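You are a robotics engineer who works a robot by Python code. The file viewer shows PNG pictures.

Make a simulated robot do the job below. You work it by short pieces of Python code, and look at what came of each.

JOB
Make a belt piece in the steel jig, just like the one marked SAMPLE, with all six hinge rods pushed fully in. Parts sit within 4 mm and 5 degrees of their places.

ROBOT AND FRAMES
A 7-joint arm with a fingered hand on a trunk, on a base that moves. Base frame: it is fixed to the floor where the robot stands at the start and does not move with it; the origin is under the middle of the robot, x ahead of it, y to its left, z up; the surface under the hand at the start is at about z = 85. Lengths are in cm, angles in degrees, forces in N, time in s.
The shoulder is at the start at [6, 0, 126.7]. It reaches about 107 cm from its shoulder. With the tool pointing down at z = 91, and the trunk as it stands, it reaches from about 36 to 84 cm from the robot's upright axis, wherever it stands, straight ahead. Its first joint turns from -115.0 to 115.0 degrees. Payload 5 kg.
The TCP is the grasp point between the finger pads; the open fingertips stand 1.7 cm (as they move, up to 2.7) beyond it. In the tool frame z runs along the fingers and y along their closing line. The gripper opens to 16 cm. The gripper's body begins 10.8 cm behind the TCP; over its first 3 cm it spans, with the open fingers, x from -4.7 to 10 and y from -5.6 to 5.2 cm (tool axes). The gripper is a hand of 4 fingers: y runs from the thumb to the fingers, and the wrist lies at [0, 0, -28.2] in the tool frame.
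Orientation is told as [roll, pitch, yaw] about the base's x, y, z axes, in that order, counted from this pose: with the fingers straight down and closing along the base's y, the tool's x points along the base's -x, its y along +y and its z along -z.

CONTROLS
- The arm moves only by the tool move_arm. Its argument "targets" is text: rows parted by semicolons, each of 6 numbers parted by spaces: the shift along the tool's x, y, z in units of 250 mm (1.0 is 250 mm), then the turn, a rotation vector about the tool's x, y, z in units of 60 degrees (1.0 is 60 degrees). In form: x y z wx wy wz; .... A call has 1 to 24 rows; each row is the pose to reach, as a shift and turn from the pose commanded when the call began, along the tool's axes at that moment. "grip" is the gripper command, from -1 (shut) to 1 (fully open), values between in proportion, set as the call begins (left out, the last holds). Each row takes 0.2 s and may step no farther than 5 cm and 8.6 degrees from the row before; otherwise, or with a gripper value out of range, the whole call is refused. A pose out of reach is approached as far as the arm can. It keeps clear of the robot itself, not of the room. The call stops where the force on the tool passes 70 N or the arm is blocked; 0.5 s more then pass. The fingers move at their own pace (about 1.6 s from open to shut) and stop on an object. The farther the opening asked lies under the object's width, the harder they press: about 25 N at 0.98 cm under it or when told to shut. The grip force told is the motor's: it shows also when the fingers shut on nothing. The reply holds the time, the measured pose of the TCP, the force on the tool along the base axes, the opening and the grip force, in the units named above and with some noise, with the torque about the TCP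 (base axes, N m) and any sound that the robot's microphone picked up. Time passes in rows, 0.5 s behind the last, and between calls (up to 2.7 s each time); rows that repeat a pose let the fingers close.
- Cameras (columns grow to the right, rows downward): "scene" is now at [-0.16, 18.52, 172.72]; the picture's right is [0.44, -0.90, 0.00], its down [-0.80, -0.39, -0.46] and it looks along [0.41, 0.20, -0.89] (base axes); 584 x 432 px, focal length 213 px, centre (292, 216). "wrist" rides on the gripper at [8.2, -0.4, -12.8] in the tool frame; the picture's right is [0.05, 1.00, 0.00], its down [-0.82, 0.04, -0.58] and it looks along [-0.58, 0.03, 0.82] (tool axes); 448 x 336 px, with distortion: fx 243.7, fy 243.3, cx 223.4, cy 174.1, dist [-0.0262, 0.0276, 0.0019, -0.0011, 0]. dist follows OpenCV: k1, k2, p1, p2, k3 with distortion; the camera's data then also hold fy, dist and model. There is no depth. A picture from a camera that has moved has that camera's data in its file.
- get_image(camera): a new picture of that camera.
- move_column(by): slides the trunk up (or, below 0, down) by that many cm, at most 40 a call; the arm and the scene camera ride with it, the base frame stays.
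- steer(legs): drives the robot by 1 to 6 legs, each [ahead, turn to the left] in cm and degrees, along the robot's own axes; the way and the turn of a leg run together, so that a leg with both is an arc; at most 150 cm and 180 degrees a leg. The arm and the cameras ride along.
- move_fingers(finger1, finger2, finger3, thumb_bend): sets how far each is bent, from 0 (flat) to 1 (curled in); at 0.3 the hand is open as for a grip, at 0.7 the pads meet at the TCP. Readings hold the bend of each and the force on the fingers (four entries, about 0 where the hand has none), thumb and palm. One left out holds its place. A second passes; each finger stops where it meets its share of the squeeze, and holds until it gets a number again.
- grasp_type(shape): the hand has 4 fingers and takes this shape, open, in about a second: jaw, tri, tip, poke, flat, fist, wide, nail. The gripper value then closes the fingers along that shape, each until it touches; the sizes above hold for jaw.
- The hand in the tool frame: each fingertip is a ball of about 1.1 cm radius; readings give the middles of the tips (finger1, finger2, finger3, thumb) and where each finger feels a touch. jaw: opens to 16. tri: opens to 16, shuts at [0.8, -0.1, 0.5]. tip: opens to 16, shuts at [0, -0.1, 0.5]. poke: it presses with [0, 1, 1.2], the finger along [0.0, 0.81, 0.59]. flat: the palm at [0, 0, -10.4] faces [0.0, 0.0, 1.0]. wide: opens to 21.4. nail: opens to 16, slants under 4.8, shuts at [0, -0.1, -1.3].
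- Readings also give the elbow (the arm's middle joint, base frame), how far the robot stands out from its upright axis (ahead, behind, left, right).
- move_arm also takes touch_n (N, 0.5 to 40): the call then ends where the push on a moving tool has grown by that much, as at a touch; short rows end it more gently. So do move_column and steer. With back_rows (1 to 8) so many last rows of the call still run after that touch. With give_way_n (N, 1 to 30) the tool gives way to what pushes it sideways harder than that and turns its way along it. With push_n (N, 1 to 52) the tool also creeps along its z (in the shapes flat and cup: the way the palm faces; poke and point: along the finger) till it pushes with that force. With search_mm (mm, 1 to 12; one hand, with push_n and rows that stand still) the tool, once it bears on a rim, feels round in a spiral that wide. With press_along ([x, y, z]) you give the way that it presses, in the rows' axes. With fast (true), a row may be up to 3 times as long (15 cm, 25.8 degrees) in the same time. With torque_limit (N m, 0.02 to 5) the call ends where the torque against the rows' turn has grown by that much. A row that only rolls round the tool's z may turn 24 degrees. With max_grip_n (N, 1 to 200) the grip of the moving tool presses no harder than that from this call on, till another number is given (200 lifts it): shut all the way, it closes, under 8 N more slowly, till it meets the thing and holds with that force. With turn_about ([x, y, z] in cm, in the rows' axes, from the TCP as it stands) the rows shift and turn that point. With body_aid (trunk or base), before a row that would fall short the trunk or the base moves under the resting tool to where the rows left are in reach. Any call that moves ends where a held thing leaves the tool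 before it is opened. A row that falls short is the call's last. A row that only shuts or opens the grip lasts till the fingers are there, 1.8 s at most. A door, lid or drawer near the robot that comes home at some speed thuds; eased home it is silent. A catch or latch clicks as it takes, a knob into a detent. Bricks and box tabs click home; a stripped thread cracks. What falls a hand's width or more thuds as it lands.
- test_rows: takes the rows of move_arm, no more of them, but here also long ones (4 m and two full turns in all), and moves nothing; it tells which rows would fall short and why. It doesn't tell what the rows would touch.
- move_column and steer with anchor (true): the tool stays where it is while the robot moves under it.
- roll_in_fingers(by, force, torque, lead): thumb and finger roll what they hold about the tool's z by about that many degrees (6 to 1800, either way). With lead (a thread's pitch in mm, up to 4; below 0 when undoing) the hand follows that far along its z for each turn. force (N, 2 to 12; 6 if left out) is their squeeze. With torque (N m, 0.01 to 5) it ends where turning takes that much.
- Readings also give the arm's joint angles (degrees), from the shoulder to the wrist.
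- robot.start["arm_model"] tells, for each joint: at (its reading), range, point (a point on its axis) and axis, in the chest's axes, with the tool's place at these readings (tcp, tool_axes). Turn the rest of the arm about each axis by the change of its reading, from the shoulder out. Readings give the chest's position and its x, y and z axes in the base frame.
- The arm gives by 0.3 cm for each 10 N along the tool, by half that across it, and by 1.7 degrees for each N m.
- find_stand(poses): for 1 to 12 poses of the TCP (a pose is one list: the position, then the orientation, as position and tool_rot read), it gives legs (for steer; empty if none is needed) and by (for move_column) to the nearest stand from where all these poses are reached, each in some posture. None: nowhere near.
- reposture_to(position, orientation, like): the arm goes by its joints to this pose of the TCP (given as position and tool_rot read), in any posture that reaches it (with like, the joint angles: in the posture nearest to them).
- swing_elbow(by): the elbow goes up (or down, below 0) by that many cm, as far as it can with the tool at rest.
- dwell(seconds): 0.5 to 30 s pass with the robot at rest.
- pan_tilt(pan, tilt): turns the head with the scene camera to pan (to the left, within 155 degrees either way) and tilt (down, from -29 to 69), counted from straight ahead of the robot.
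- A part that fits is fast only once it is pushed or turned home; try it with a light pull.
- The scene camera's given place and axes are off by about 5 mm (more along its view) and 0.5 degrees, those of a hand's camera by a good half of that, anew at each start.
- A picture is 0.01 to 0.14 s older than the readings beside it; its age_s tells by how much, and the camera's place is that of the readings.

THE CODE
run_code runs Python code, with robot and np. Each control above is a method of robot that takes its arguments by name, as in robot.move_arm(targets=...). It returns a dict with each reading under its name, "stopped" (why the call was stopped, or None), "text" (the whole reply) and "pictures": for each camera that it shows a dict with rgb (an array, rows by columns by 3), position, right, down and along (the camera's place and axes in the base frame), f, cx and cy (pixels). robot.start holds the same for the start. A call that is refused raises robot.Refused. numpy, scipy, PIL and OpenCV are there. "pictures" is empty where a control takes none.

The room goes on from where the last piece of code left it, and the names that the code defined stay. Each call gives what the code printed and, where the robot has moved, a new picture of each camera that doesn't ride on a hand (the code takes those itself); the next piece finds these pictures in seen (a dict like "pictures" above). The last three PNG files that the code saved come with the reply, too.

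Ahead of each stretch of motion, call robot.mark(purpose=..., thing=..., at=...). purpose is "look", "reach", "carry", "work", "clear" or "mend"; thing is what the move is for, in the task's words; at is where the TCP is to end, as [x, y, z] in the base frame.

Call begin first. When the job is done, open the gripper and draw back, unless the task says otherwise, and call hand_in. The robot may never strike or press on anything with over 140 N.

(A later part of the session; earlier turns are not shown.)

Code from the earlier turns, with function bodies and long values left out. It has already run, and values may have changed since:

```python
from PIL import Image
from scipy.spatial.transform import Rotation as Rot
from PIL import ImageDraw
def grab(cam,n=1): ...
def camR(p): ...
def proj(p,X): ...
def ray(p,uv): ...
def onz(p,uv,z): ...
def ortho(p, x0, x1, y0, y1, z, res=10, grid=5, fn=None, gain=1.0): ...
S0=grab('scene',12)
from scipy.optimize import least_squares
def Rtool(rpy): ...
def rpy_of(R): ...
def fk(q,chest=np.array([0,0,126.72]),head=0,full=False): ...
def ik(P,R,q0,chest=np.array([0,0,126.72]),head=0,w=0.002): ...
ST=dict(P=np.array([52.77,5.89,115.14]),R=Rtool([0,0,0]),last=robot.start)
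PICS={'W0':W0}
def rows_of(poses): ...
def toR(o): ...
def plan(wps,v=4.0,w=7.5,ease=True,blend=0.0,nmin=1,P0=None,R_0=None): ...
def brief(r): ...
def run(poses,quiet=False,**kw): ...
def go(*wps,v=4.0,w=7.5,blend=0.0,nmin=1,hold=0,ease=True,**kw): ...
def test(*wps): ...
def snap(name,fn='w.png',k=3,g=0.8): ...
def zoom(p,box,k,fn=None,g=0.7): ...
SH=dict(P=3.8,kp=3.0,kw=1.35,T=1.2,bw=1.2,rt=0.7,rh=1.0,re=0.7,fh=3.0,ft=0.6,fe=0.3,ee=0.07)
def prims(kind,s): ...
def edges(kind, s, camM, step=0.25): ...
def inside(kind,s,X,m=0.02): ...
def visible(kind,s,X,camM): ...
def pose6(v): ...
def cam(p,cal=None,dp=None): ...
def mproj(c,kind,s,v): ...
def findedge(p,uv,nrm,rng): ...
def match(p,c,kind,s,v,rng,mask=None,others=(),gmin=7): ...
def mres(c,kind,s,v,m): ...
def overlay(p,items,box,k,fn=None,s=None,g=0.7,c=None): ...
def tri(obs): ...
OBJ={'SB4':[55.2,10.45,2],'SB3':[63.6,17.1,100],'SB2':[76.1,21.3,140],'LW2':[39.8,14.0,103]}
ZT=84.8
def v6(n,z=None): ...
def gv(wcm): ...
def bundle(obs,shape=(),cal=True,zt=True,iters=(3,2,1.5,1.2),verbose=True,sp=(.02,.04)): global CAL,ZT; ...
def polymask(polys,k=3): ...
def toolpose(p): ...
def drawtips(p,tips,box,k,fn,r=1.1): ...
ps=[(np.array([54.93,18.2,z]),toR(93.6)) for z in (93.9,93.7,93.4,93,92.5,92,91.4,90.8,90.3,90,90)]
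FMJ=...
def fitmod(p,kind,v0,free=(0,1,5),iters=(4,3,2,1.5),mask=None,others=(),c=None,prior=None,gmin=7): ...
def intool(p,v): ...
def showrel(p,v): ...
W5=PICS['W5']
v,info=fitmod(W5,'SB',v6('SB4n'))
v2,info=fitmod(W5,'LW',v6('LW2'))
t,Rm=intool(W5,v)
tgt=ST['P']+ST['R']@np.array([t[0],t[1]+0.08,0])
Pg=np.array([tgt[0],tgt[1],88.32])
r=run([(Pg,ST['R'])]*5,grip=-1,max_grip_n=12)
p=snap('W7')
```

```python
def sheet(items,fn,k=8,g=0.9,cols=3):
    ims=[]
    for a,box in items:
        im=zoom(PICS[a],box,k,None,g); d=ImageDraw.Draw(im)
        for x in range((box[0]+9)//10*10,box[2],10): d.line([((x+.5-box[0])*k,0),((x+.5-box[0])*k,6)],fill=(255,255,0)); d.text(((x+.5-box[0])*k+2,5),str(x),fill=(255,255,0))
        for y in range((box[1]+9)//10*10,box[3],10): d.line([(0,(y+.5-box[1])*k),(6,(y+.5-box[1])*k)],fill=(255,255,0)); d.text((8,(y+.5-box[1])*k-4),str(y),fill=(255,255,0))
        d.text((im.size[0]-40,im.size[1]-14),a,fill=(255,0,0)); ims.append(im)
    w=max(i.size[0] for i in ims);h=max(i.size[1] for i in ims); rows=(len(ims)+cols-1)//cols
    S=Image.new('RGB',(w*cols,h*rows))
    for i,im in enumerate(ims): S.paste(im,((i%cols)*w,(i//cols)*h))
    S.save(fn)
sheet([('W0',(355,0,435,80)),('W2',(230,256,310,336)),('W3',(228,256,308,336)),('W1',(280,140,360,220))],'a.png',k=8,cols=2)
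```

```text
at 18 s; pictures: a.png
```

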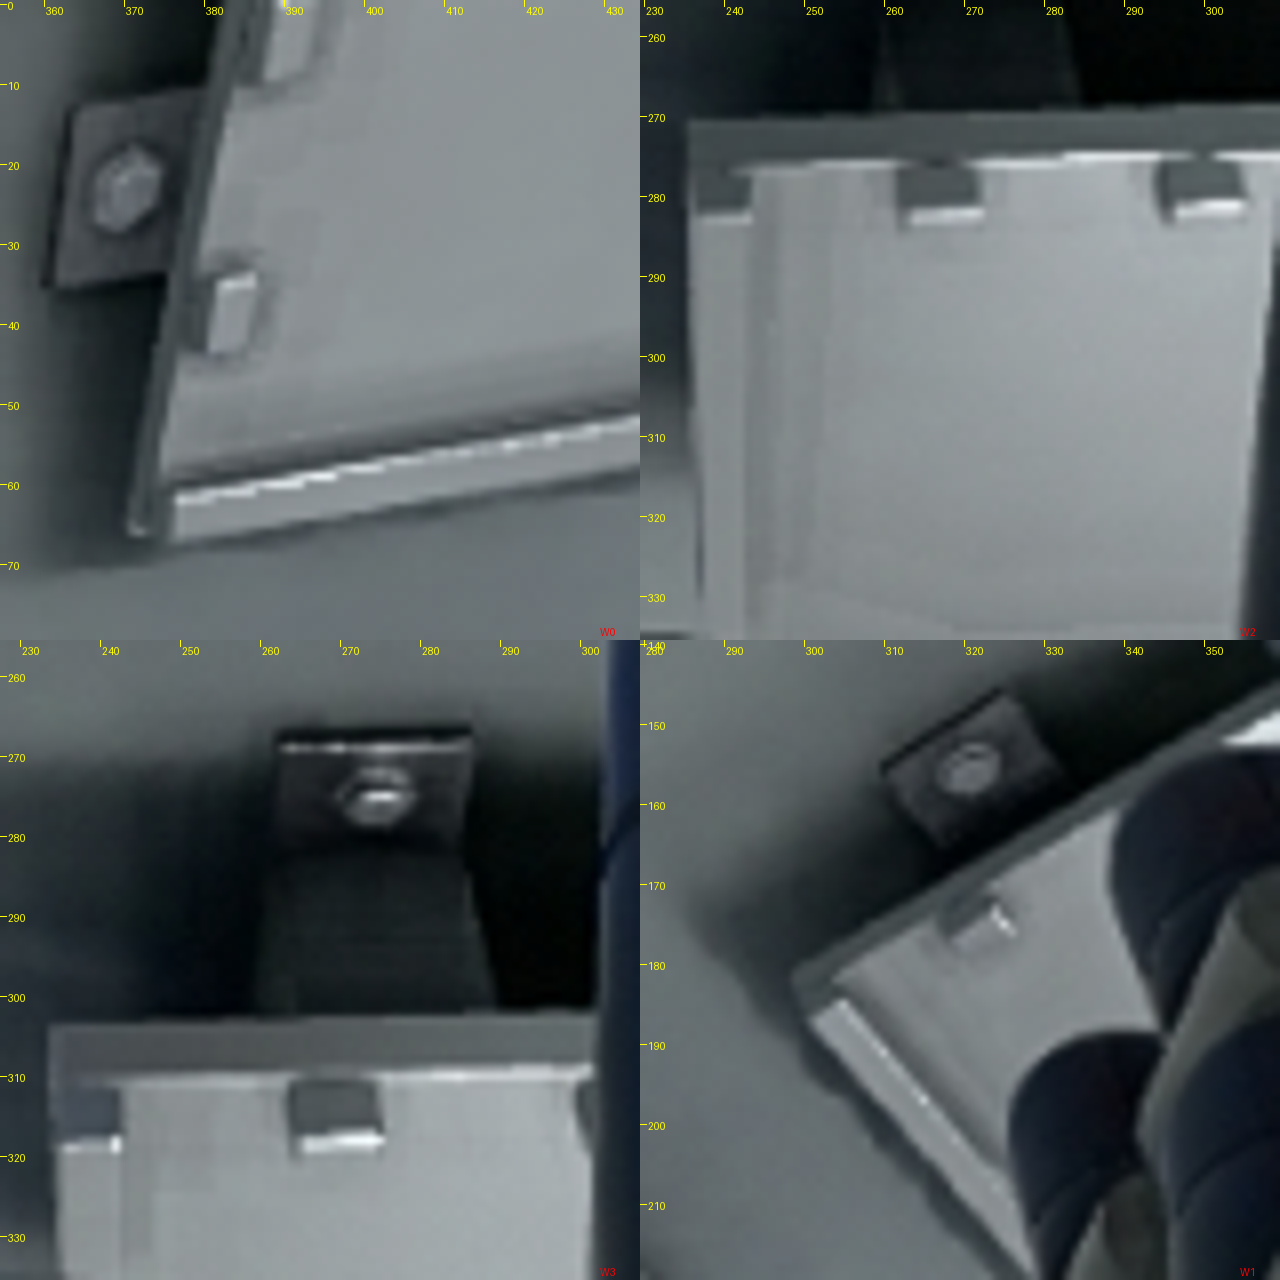

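```python
W0,W1,W2,W3=[PICS[a] for a in('W0','W1','W2','W3')]
print('wall top outer corner',tri([(W0,(375.5,67.3)),(W1,(300.8,186.6)),(W2,(235.8,282.3)),(W3,(234.8,318.2))]))
print('wall top inner corner',tri([(W0,(376.3,61.2)),(W1,(304.8,184.2)),(W2,(243.6,282.0)),(W3,(242.6,317.7))]))
print('plate bottom corner',tri([(W0,(370.6,66.3)),(W1,(298.3,180.5)),(W2,(235.4,270.3)),(W3,(233.5,303.3))]))
print('post top near-right',tri([(W0,(381.4,34.0)),(W1,(323.6,172.5)),(W2,(272.3,281.2)),(W3,(275.3,317.0))]))
print('post top far-right',tri([(W0,(380.3,43.5)),(W2,(263,281.7)),(W3,(265,317.3))]))
S1=grab('scene',1)
ortho(S0,12,56,14,52,90.5,res=28,fn='a.png',grid=2)
```

```text
wall top outer corner (array([50.64254847, 27.84190926, 90.8363372 ]), [array([-0.7, -0.2]), array([0.6, 0.7]), array([ 0.7, -0.7]), array([-1.2,  0.4])])
wall top inner corner (array([49.8582749 , 27.60691909, 90.86127086]), [array([-0.7, -0. ]), array([0.9, 0.3]), array([-0. , -0.7]), array([-1. ,  0.7])])
plate bottom corner (array([50.69895162, 27.8547725 , 89.32125784]), [array([-1., -1.]), array([0.4, 1.2]), array([ 0.1, -0.5]), array([-0.9,  0.4])])
post top near-right (array([46.61655456, 26.85712075, 90.86452825]), [array([-1. ,  0.6]), array([1.2, 0.4]), array([ 0.3, -0.9]), array([-1. ,  0.4])])
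post top far-right (array([47.58590716, 27.29405449, 90.81477581]), [array([-0.1, -0.6]), array([ 0.4, -0.5]), array([-1.1,  0.9])])
at 18 s; pictures: a.png
```

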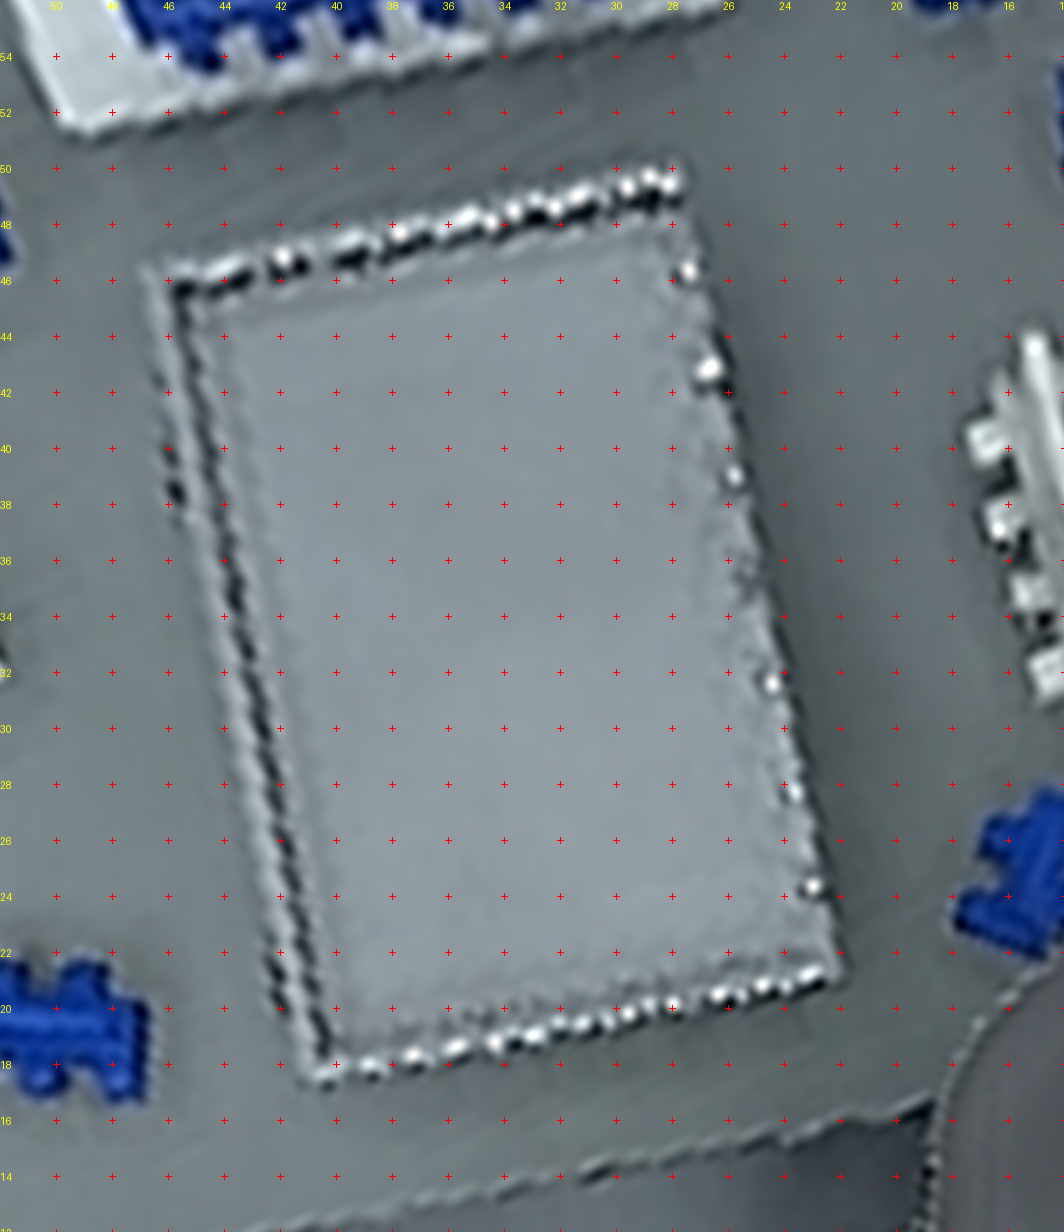

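```python
robot.mark(purpose='carry',thing='short blue module to row 7 of the jig',at=[46.4,30.6,93.3])
r=go(((55,18.3,93),None),((52.5,21,98.5),97),((46.3,29.6,98.5),101.5),v=2.6,blend=1.0); print(r['fingertips'])
p=snap('W8'); print(toolpose(p)[0])
```

```text
t=19.2 pos [55.0, 18.54, 91.03] rot [0.0, 0.1, 93.7] F [0.2, 0.9, 0.3] w 0.01 gf 11.2 ff [0.0, 0.1, 0.0, 0.0, 0.0, 0.0] q [-3.2, 46.5, 21.6, 107.1, -40.1, 37.2, -148.3] chest [0.17, -0.08, 126.63] STOP:stopped in row 3: the held thing left the tool; the commanded pose is now the measured one
  > joints allow a turn about the tool's z of: [360.0, -30.0]
  > stopped in row 3: the held thing left the tool; the commanded pose is now the measured one
[[3.03, 0.45, 0.38], [-0.04, 1.03, 0.59], [-3.0, 0.54, 0.41], [0.02, -0.79, 0.15]]
[54.7994585  18.34864506 90.82346399]
at 19 s; pictures: scene, w.png
```

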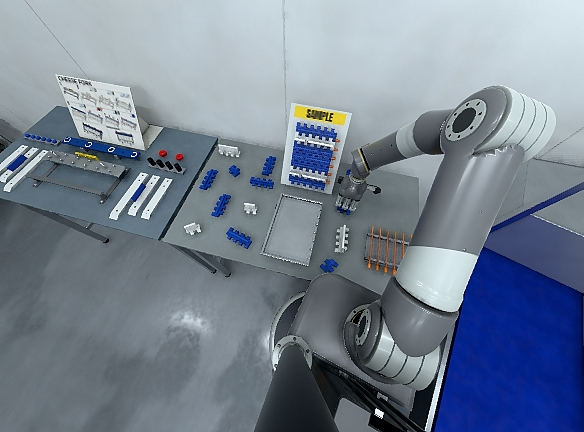

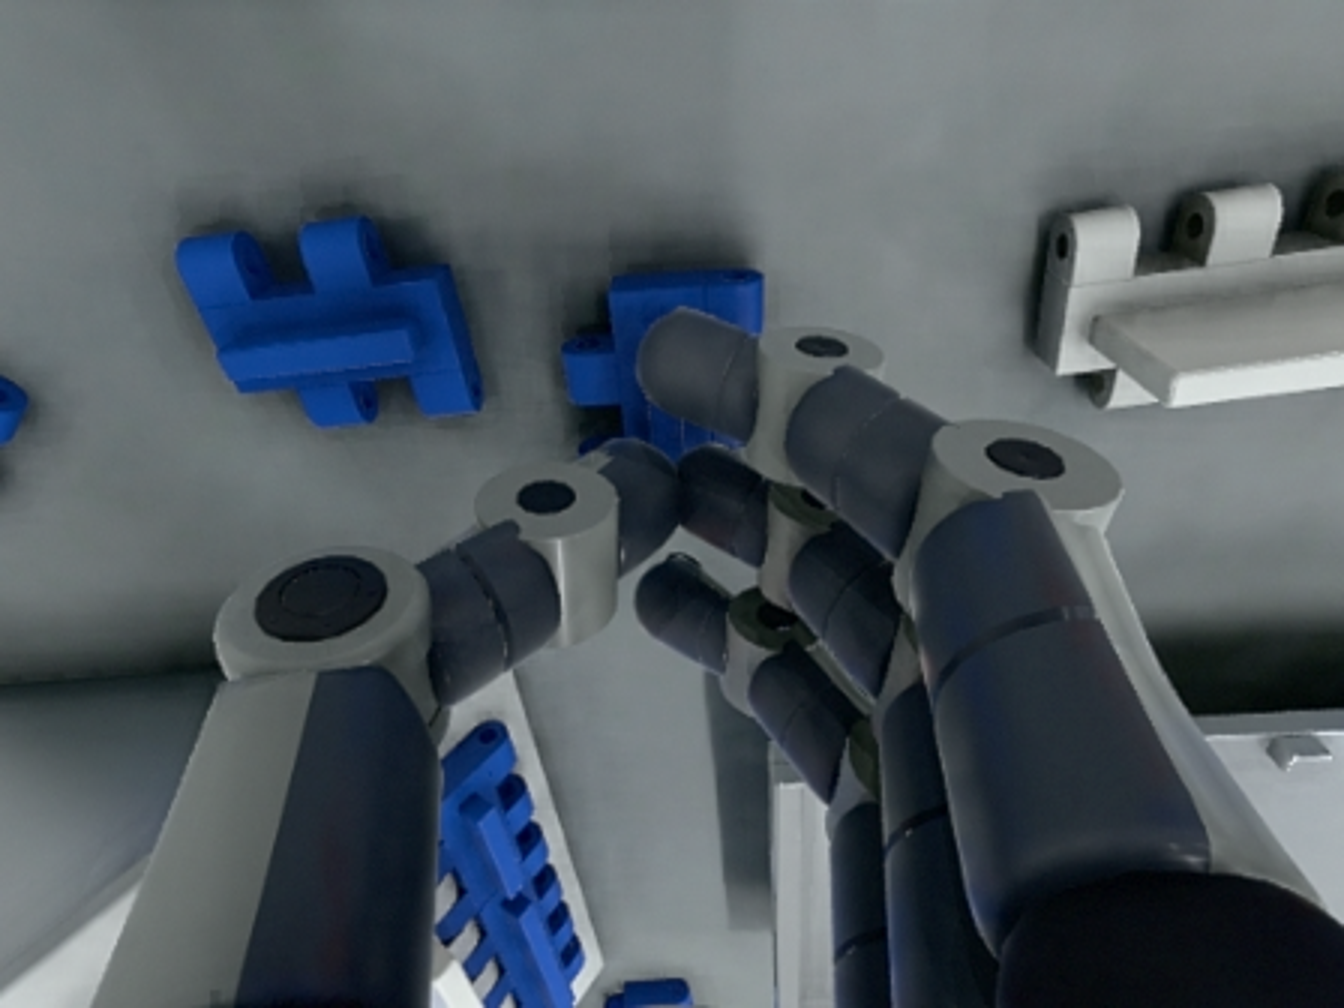

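```python
TILT=-6.0
def RG(yaw,tilt=None): return Rtool([0,0,yaw])@Rot.from_euler('x',TILT if tilt is None else tilt,degrees=True).as_matrix()
W8=PICS['W8']; 
FMC=polymask([[(570,440),(625,428),(680,445),(630,390),(630,340),(675,297),(770,325),(890,335),(950,410),(1120,440),(1150,620),(1344,960),(1344,1008),(820,1008),(815,810),(720,700),(628,620),(630,575),(625,625),(560,660),(445,715),(440,1008),(80,1008),(200,620),(270,545),(420,545),(465,480)]])
v,info=fitmod(W8,'SB',[55,18.2,ZT,0,0,9],mask=FMC,iters=(6,4,3,2)); print(v.round(2),info)
ST['P']=np.array([54.95,18.45,90.95]); ST['R']=toR(93.7)
robot.mark(purpose='mend',thing='short blue module',at=[v[0],v[1],88.1])
r=go(((v[0],v[1]+0.1,90.2),RG(v[5]+90)),nmin=3,hold=1,grip=gv(1.5)); print(r['fingertips'])
p=snap('W9'); p['mask']=FMJ
v,info=fitmod(p,'SB',v); print(v.round(2),info); showrel(p,v); print(toolpose(p)[0],ST['P'])
overlay(p,[('SB',v)],(165,80,275,190),10,'a.png',g=0.55)
```

```text
[54.86 18.18 85.21  0.    0.   10.48] {'n': 64, 'med': 0.15, 'inl': 0.98, 'sd': [0.012, 0.008, 0.258]}
t=20.2 pos [54.86, 18.19, 90.24] rot [5.5, -0.1, 100.6] F [-0.8, 0.3, 0.6] w 1.43 gf 0.1 ff [0.0, 0.0, 0.0, 0.0, 0.1, 0.0] q [-0.7, 50.6, 24.7, 101.6, -41.2, 46.5, -160.8] chest [0.05, -0.02, 126.74] 
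  > joints allow a turn about the tool's z of: [360.0, -20.0]
[[3.01, 1.81, 0.61], [0.06, 1.78, 0.54], [-3.0, 1.69, 0.59], [0.01, -2.04, 0.39]]
[55.06 18.17 85.21  0.    0.   10.82] {'n': 113, 'med': 0.2, 'inl': 0.81, 'sd': [0.007, 0.008, 0.216]}
in tool: pos [ 5.000e-03 -7.870e-01  5.004e+00] axis y_mod [-1.0e+00  2.6e-03  5.0e-04] z_mod [-2.000e-04  9.420e-02 -9.956e-01]
[54.75118648 18.11787702 90.2617989 ] [54.86065406 18.28139256 90.2       ]
at 20 s; pictures: scene, w.png, a.png
```

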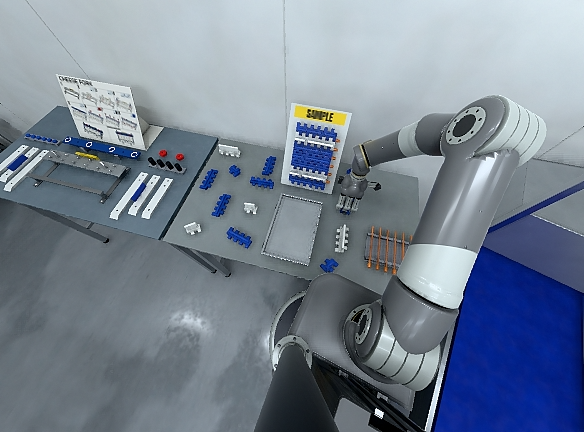

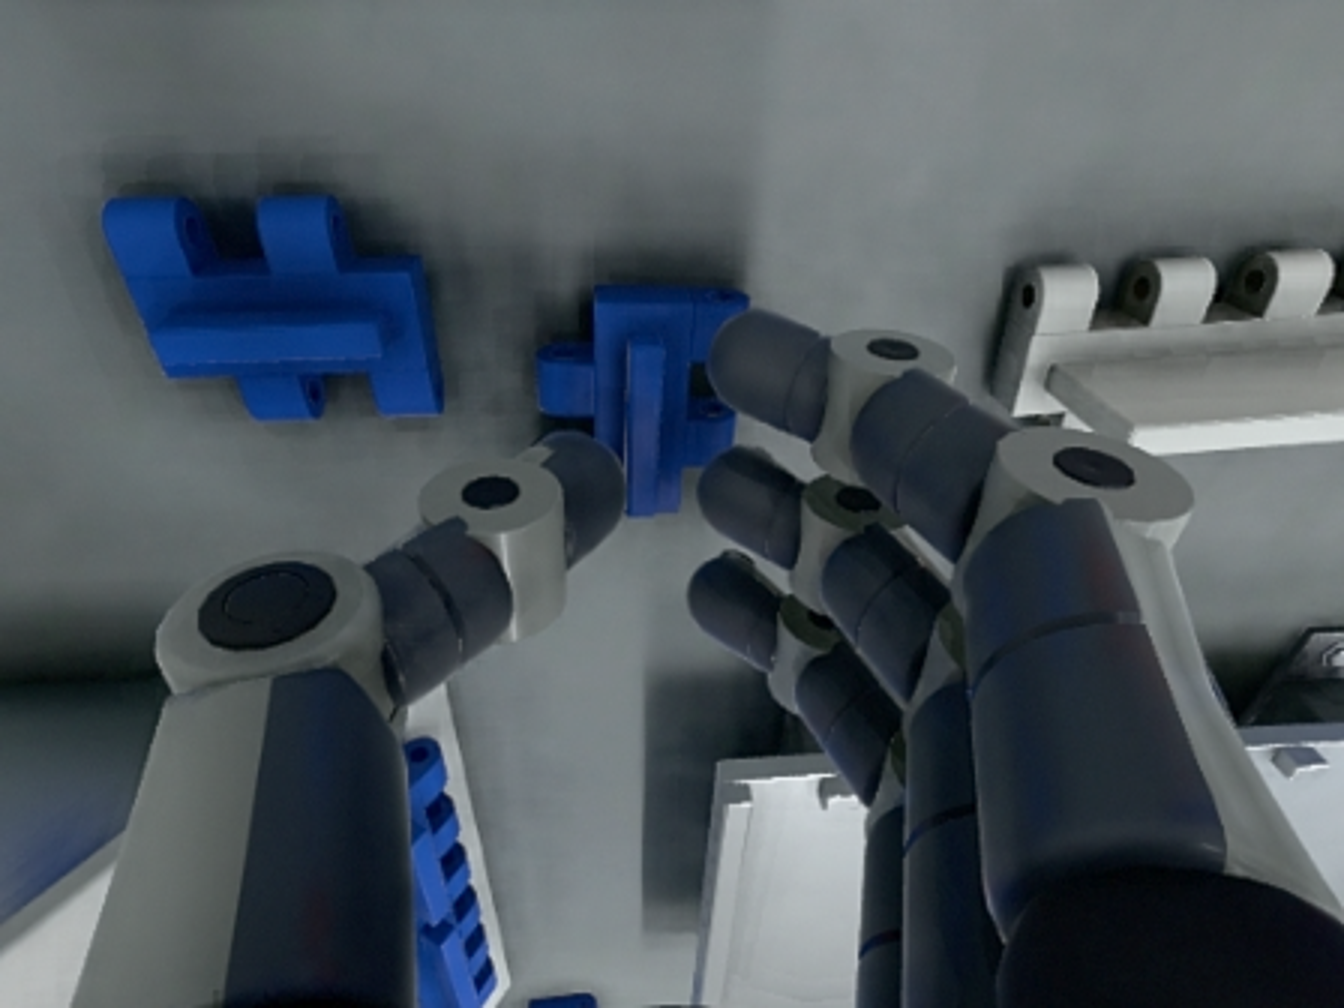

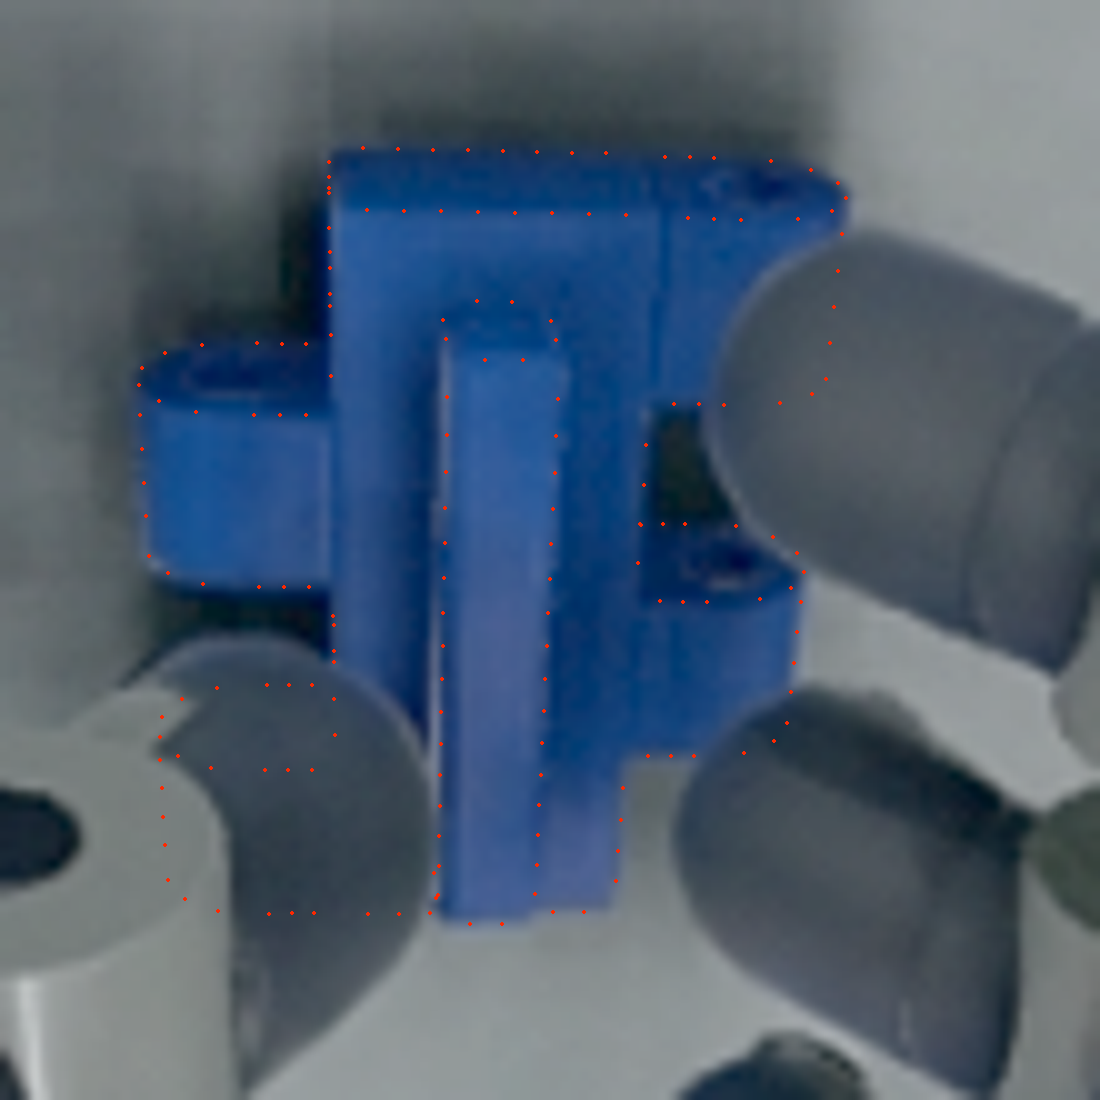

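```python
def settle_cmd(r,ps):
    # after a stop by touch the command lies on the row's line, as far as the tool got
    A=np.array([q[0] for q in ps]); P=np.array(r['position'])-ST.get('bias',0)
    d=A[-1]-A[-2]; d/=np.linalg.norm(d); ST['P']=A[-1]+d*((P-A[-1])@d); ST['R']=ps[-1][1]
def touchdown(xy,z0,z1,R=None,n=2,v=0.22,**kw):
    R=ST['R'] if R is None else R
    ps=plan([((xy[0],xy[1],z0),R)],v=0.45,ease=False)
    ps+=plan([((xy[0],xy[1],z1),R)],v=v,ease=False,P0=ps[-1][0],R_0=R)
    r=run(ps,touch_n=n,**kw)
    if r['stopped']: settle_cmd(r,ps)
    return r
d=v[:2]-toolpose(p)[0][:2]; tg=ST['P'][:2]+d; print(tg)
r=touchdown(tg,89.0,87.7,RG(100.7,-6.3)); print(ST['P'],r['fingertips'])
Pg=ST['P']-[0,0,0.1]
r=run([(Pg,ST['R'])]*4,grip=gv(0.38),max_grip_n=9); print(r['fingertips'])
p=snap('W10')
```

```text
[55.16834197 18.33598469]
t=22.2 pos [55.03, 18.27, 88.54] rot [5.9, 0.2, 100.6] F [-0.4, -0.1, 0.4] w 1.45 gf 0.0 ff [0.0, 0.0, 0.1, 0.0, 0.0, 0.0] q [-1.4, 53.1, 24.0, 100.0, -41.8, 46.1, -160.4] chest [0.06, -0.01, 126.74] STOP:stopped in row 8: the force on the tool changed by as much as was asked; the commanded pose now lies on the row's line, as far along as the tool got
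  > joints allow a turn about the tool's z of: [360.0, -20.0]
  > stopped in row 8: the force on the tool changed by as much as was asked; the commanded pose now lies on the row's line, as far along as the tool got
[55.16834197 18.33598469 88.54      ] [[3.01, 1.81, 0.61], [0.06, 1.78, 0.54], [-2.91, 1.76, 0.65], [0.01, -2.04, 0.39]]
t=23.5 pos [55.07, 18.31, 88.33] rot [5.9, 0.2, 100.6] F [0.0, -0.4, 1.0] w 0.72 gf 5.7 ff [0.3, 1.1, 0.0, 0.1, 1.4, 0.0] q [-1.4, 53.2, 24.0, 99.9, -41.8, 46.0, -160.4] chest [0.06, -0.01, 126.75] 
  > mean force: [-0.03, 0.05, 1.25]
  > touch: [-, [0.04, 0.48, 1.0], -, [0.0, -0.3, 0.86]]
  > joints allow a turn about the tool's z of: [360.0, -20.0]
[[2.97, 1.26, 0.48], [-0.01, 1.43, 0.65], [-3.01, 1.2, 0.64], [0.04, -1.21, 0.19]]
at 23 s; pictures: scene, w.png
```

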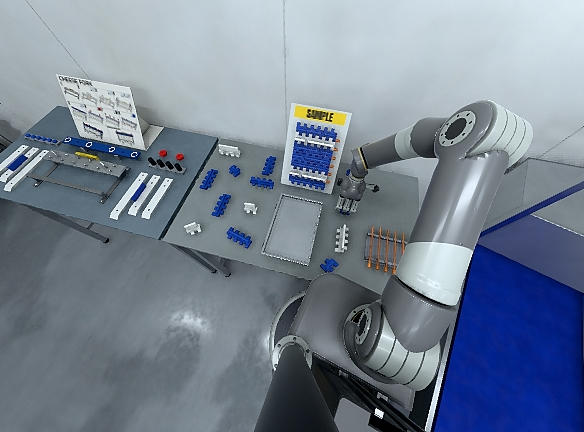

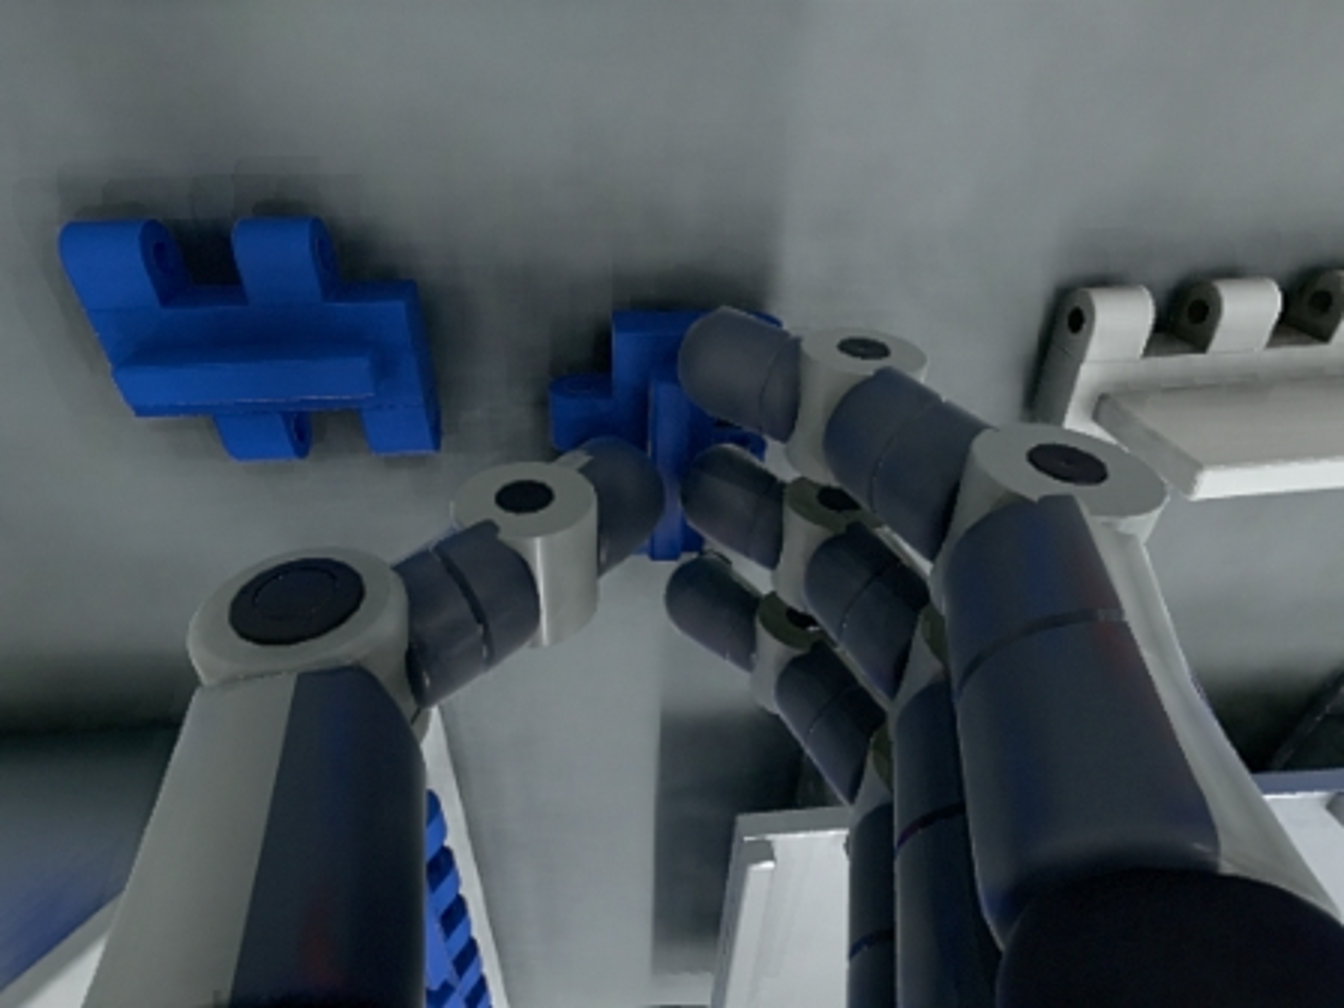

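```python
Pg=ST['P'].copy()
ps=[(Pg-[0,0,dz],ST['R']) for dz in (0.12,0.24,0.34,0.42,0.42,0.42)]
r=run(ps,grip=gv(0.9)); print(r['fingertips'])
p=snap('W11')
```

```text
t=24.9 pos [55.17, 18.23, 88.25] rot [5.7, 0.2, 100.5] F [0.3, -0.2, 6.2] w 0.86 gf 0.1 ff [0.9, 1.2, 0.2, 0.0, 4.6, 0.1] q [-1.6, 53.5, 23.9, 99.8, -41.9, 45.8, -160.2] chest [0.03, -0.02, 126.74] 
  > mean force: [-0.05, -0.26, 6.55]
  > touch: [[2.61, 0.66, 0.84], [0.02, 0.52, 0.77], -, [0.36, -1.07, 1.46]]
  > joints allow a turn about the tool's z of: [360.0, -20.0]
[[3.0, 1.26, 0.55], [0.0, 1.51, 0.58], [-3.03, 1.36, 0.58], [0.04, -1.21, 0.19]]
at 25 s; pictures: scene, w.png
```

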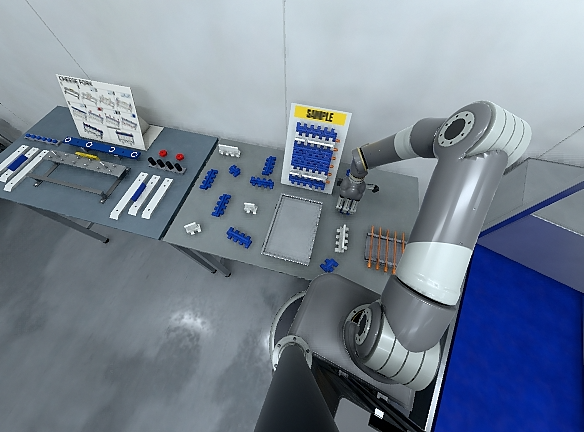

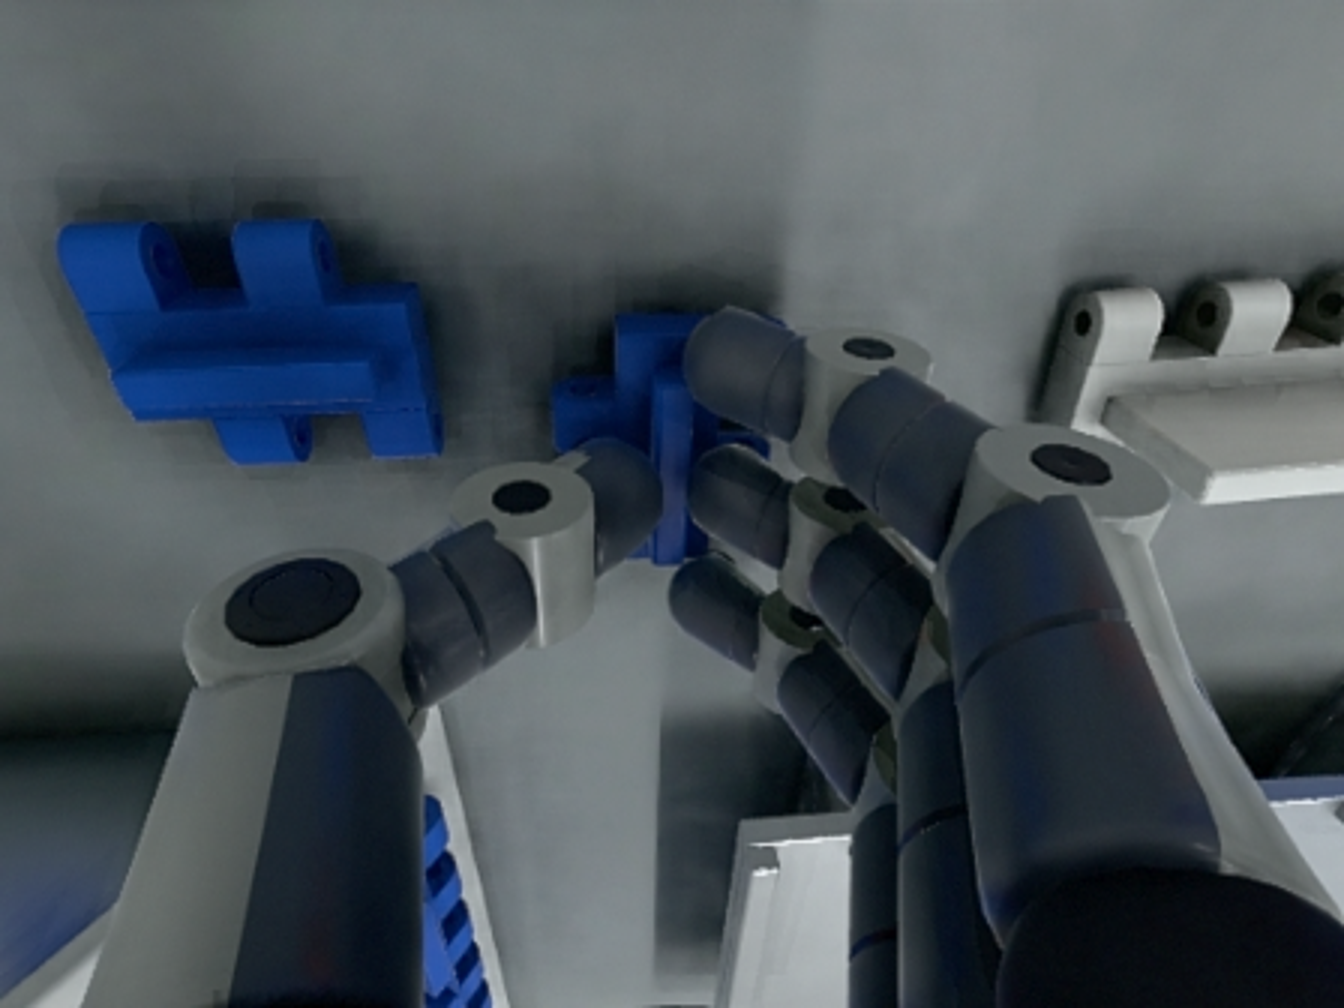

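```python
Pg=ST['P']+[0,0,-0.03]
r=run([(Pg,RG(100.7,-4.5)),(Pg,RG(100.7,-3))]+[(Pg,RG(100.7,-3))]*3,grip=gv(0.35),max_grip_n=6); print(r['fingertips'])
p=snap('W12','w1.png')
robot.mark(purpose='carry',thing='short blue module to row 7 of the jig',at=[46.4,30.6,93.3])
r=run([(Pg+[0,0,dz],ST['R']) for dz in (0.2,0.5,0.9,1.4)]); print(r['fingertips'])
p=snap('W13')
```

```text
t=26.0 pos [55.12, 18.29, 88.18] rot [2.9, 0.2, 100.4] F [-0.3, -0.5, 7.5] w 0.75 gf 5.8 ff [1.3, 2.4, 0.7, 0.0, 5.7, 0.1] q [-2.3, 51.9, 22.7, 102.8, -42.5, 40.5, -155.9] chest [0.02, -0.03, 126.74] 
  > mean force: [-0.45, -1.13, 6.59]
  > touch: [[2.52, 0.63, 0.62], [-0.01, 0.49, 0.71], [-2.31, 0.66, 0.77], [0.13, -0.69, 0.98]]
  > joints allow a turn about the tool's z of: [360.0, -20.0]
[[3.0, 1.26, 0.55], [0.0, 1.51, 0.58], [-3.0, 1.18, 0.54], [0.04, -1.21, 0.19]]
t=27.2 pos [55.17, 18.2, 89.38] rot [2.8, 0.2, 100.4] F [0.1, -0.3, -0.6] w 0.7 gf 5.7 ff [0.4, 0.8, 0.5, 0.0, 1.5, 0.0] q [-1.7, 50.5, 23.4, 103.3, -42.3, 41.7, -156.8] chest [0.07, -0.01, 126.74] 
  > touch: [[2.53, 0.41, 0.79], [-0.02, 0.47, 0.88], [-2.31, 0.6, 0.82], [0.05, -0.35, 0.84]]
  > joints allow a turn about the tool's z of: [360.0, -20.0]
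[[3.02, 1.23, 0.58], [0.0, 1.51, 0.58], [-3.0, 1.18, 0.54], [0.04, -1.21, 0.19]]
at 27 s; pictures: scene, w1.png, w.png
```

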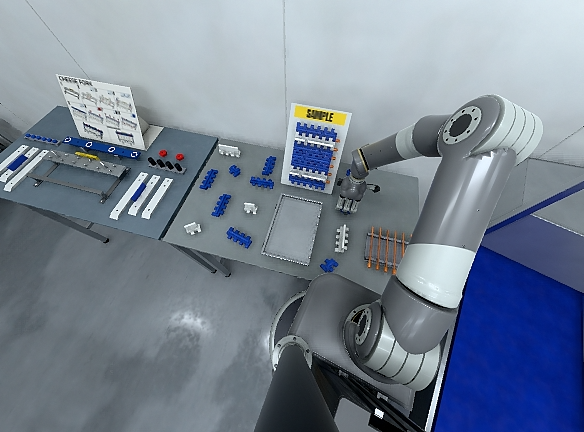

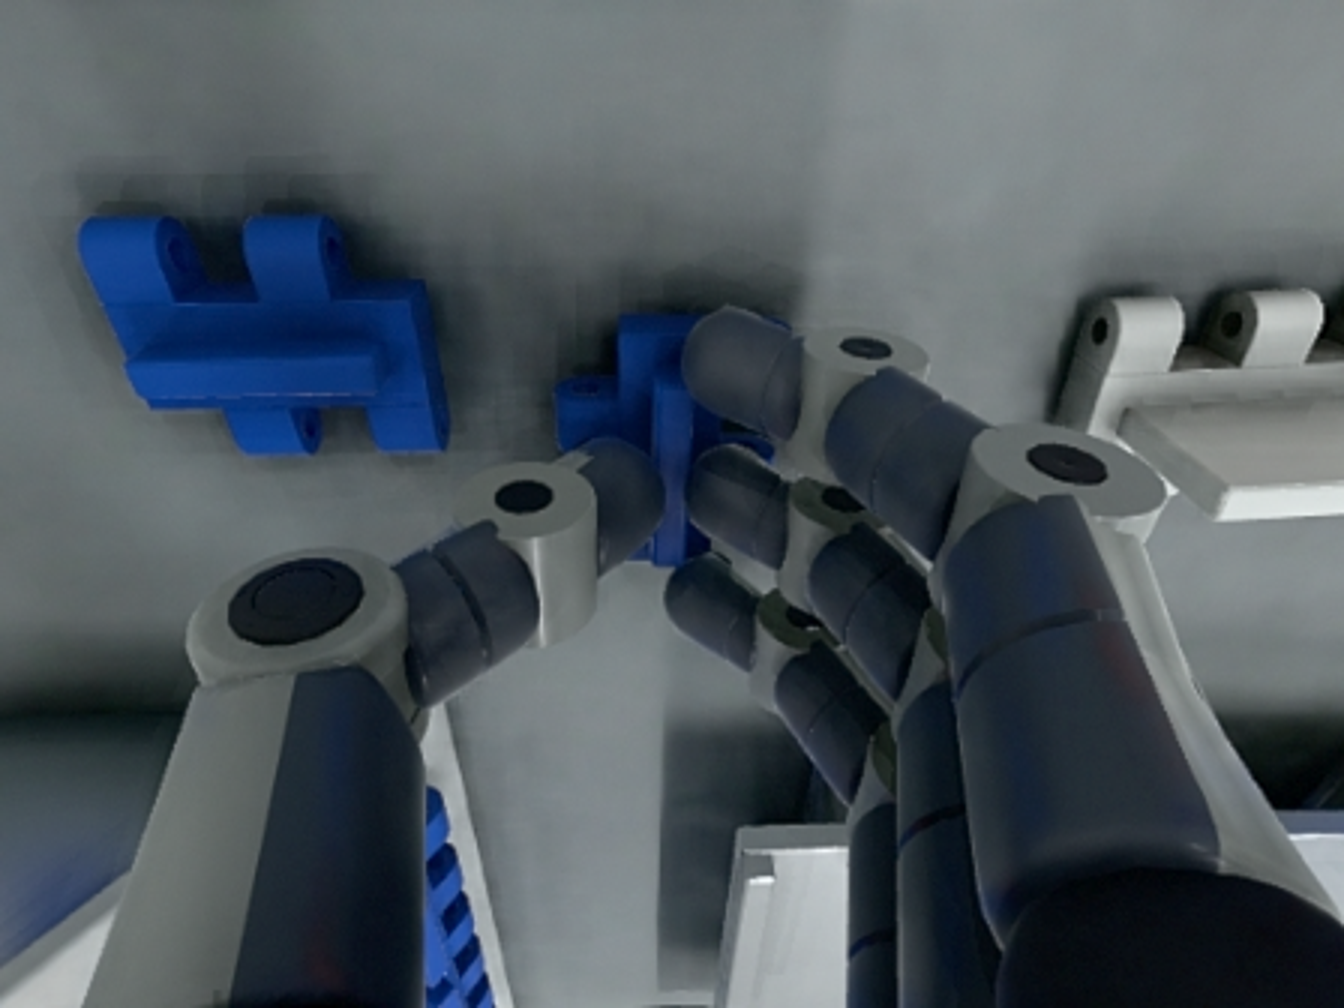

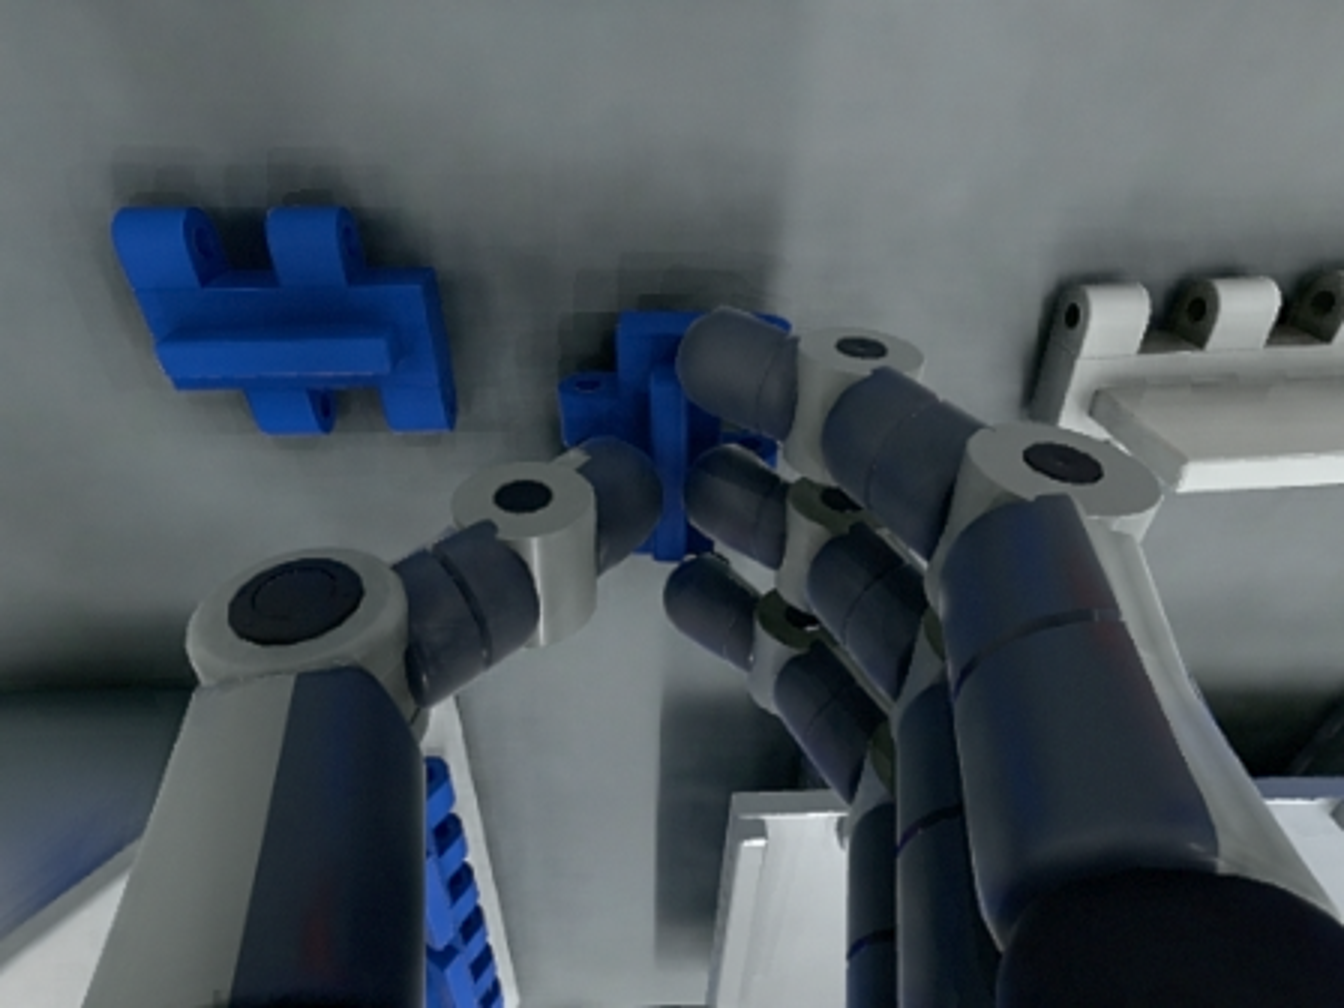

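```python
FMG=polymask([[(545,450),(600,428),(650,445),(670,490),(655,540),(605,585),(600,640),(540,660),(430,715),(430,1008),(80,1008),(180,620),(250,545),(400,545),(445,480)],[(668,350),(715,297),(800,325),(930,335),(990,415),(1170,450),(1190,620),(1344,900),(1344,1008),(835,1008),(840,810),(745,700),(657,620),(660,570),(705,545),(676,510),(682,460),(725,436),(680,405)]])
p=snap('W14')
def fitheld(p,kind,v0,mask=None,iters=(4,3,2,1.5,1.2),prior=(1,1,0.3,10,10,10),others=()):
    return fitmod(p,kind,v0,free=(0,1,2,3,4,5),iters=iters,mask=FMG if mask is None else mask,prior=prior,others=others)
for a in ('W11','W12','W13','W14'):
    q=PICS[a]; P,R=toolpose(q)
    v,info=fitheld(q,'SB',[P[0]+0.0,P[1],P[2]-3.05,0,0,10.5]); print(a,v.round(2),info); showrel(q,v)
overlay(p,[('SB',v)],(175,90,275,200),10,'a.png',g=0.55)
```

```text
W11 [54.84 18.21 85.15  0.2   1.92 12.33] {'n': 54, 'med': 0.26, 'inl': 0.81, 'sd': [0.025, 0.066, 0.109, 1.056, 0.654, 0.338]}
in tool: pos [ 0.007 -0.075  3.067] axis y_mod [-0.9995  0.0323 -0.0027] z_mod [ 0.0049  0.0681 -0.9977]
W12 [ 5.497e+01  1.807e+01  8.522e+01  9.200e-01 -3.000e-02  1.123e+01] {'n': 55, 'med': 0.22, 'inl': 0.85, 'sd': [0.02, 0.057, 0.087, 0.892, 0.627, 0.323]}
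in tool: pos [ 0.009 -0.018  2.973] axis y_mod [-0.9997  0.0136 -0.0212] z_mod [ 0.0219  0.0504 -0.9985]
W13 [54.64 17.93 86.24 -1.28  4.07 13.08] {'n': 52, 'med': 0.19, 'inl': 0.9, 'sd': [0.019, 0.047, 0.071, 0.971, 0.609, 0.275]}
in tool: pos [0.08  0.115 3.085] axis y_mod [-0.9987  0.0464  0.0194] z_mod [-0.0203 -0.018  -0.9996]
W14 [54.64 17.94 86.22 -1.16  4.1  13.06] {'n': 55, 'med': 0.2, 'inl': 0.93, 'sd': [0.019, 0.044, 0.068, 0.892, 0.603, 0.268]}
in tool: pos [0.072 0.117 3.103] axis y_mod [-0.9988  0.046   0.0173] z_mod [-0.0182 -0.0187 -0.9997]
at 27 s; pictures: w.png, a.png
```

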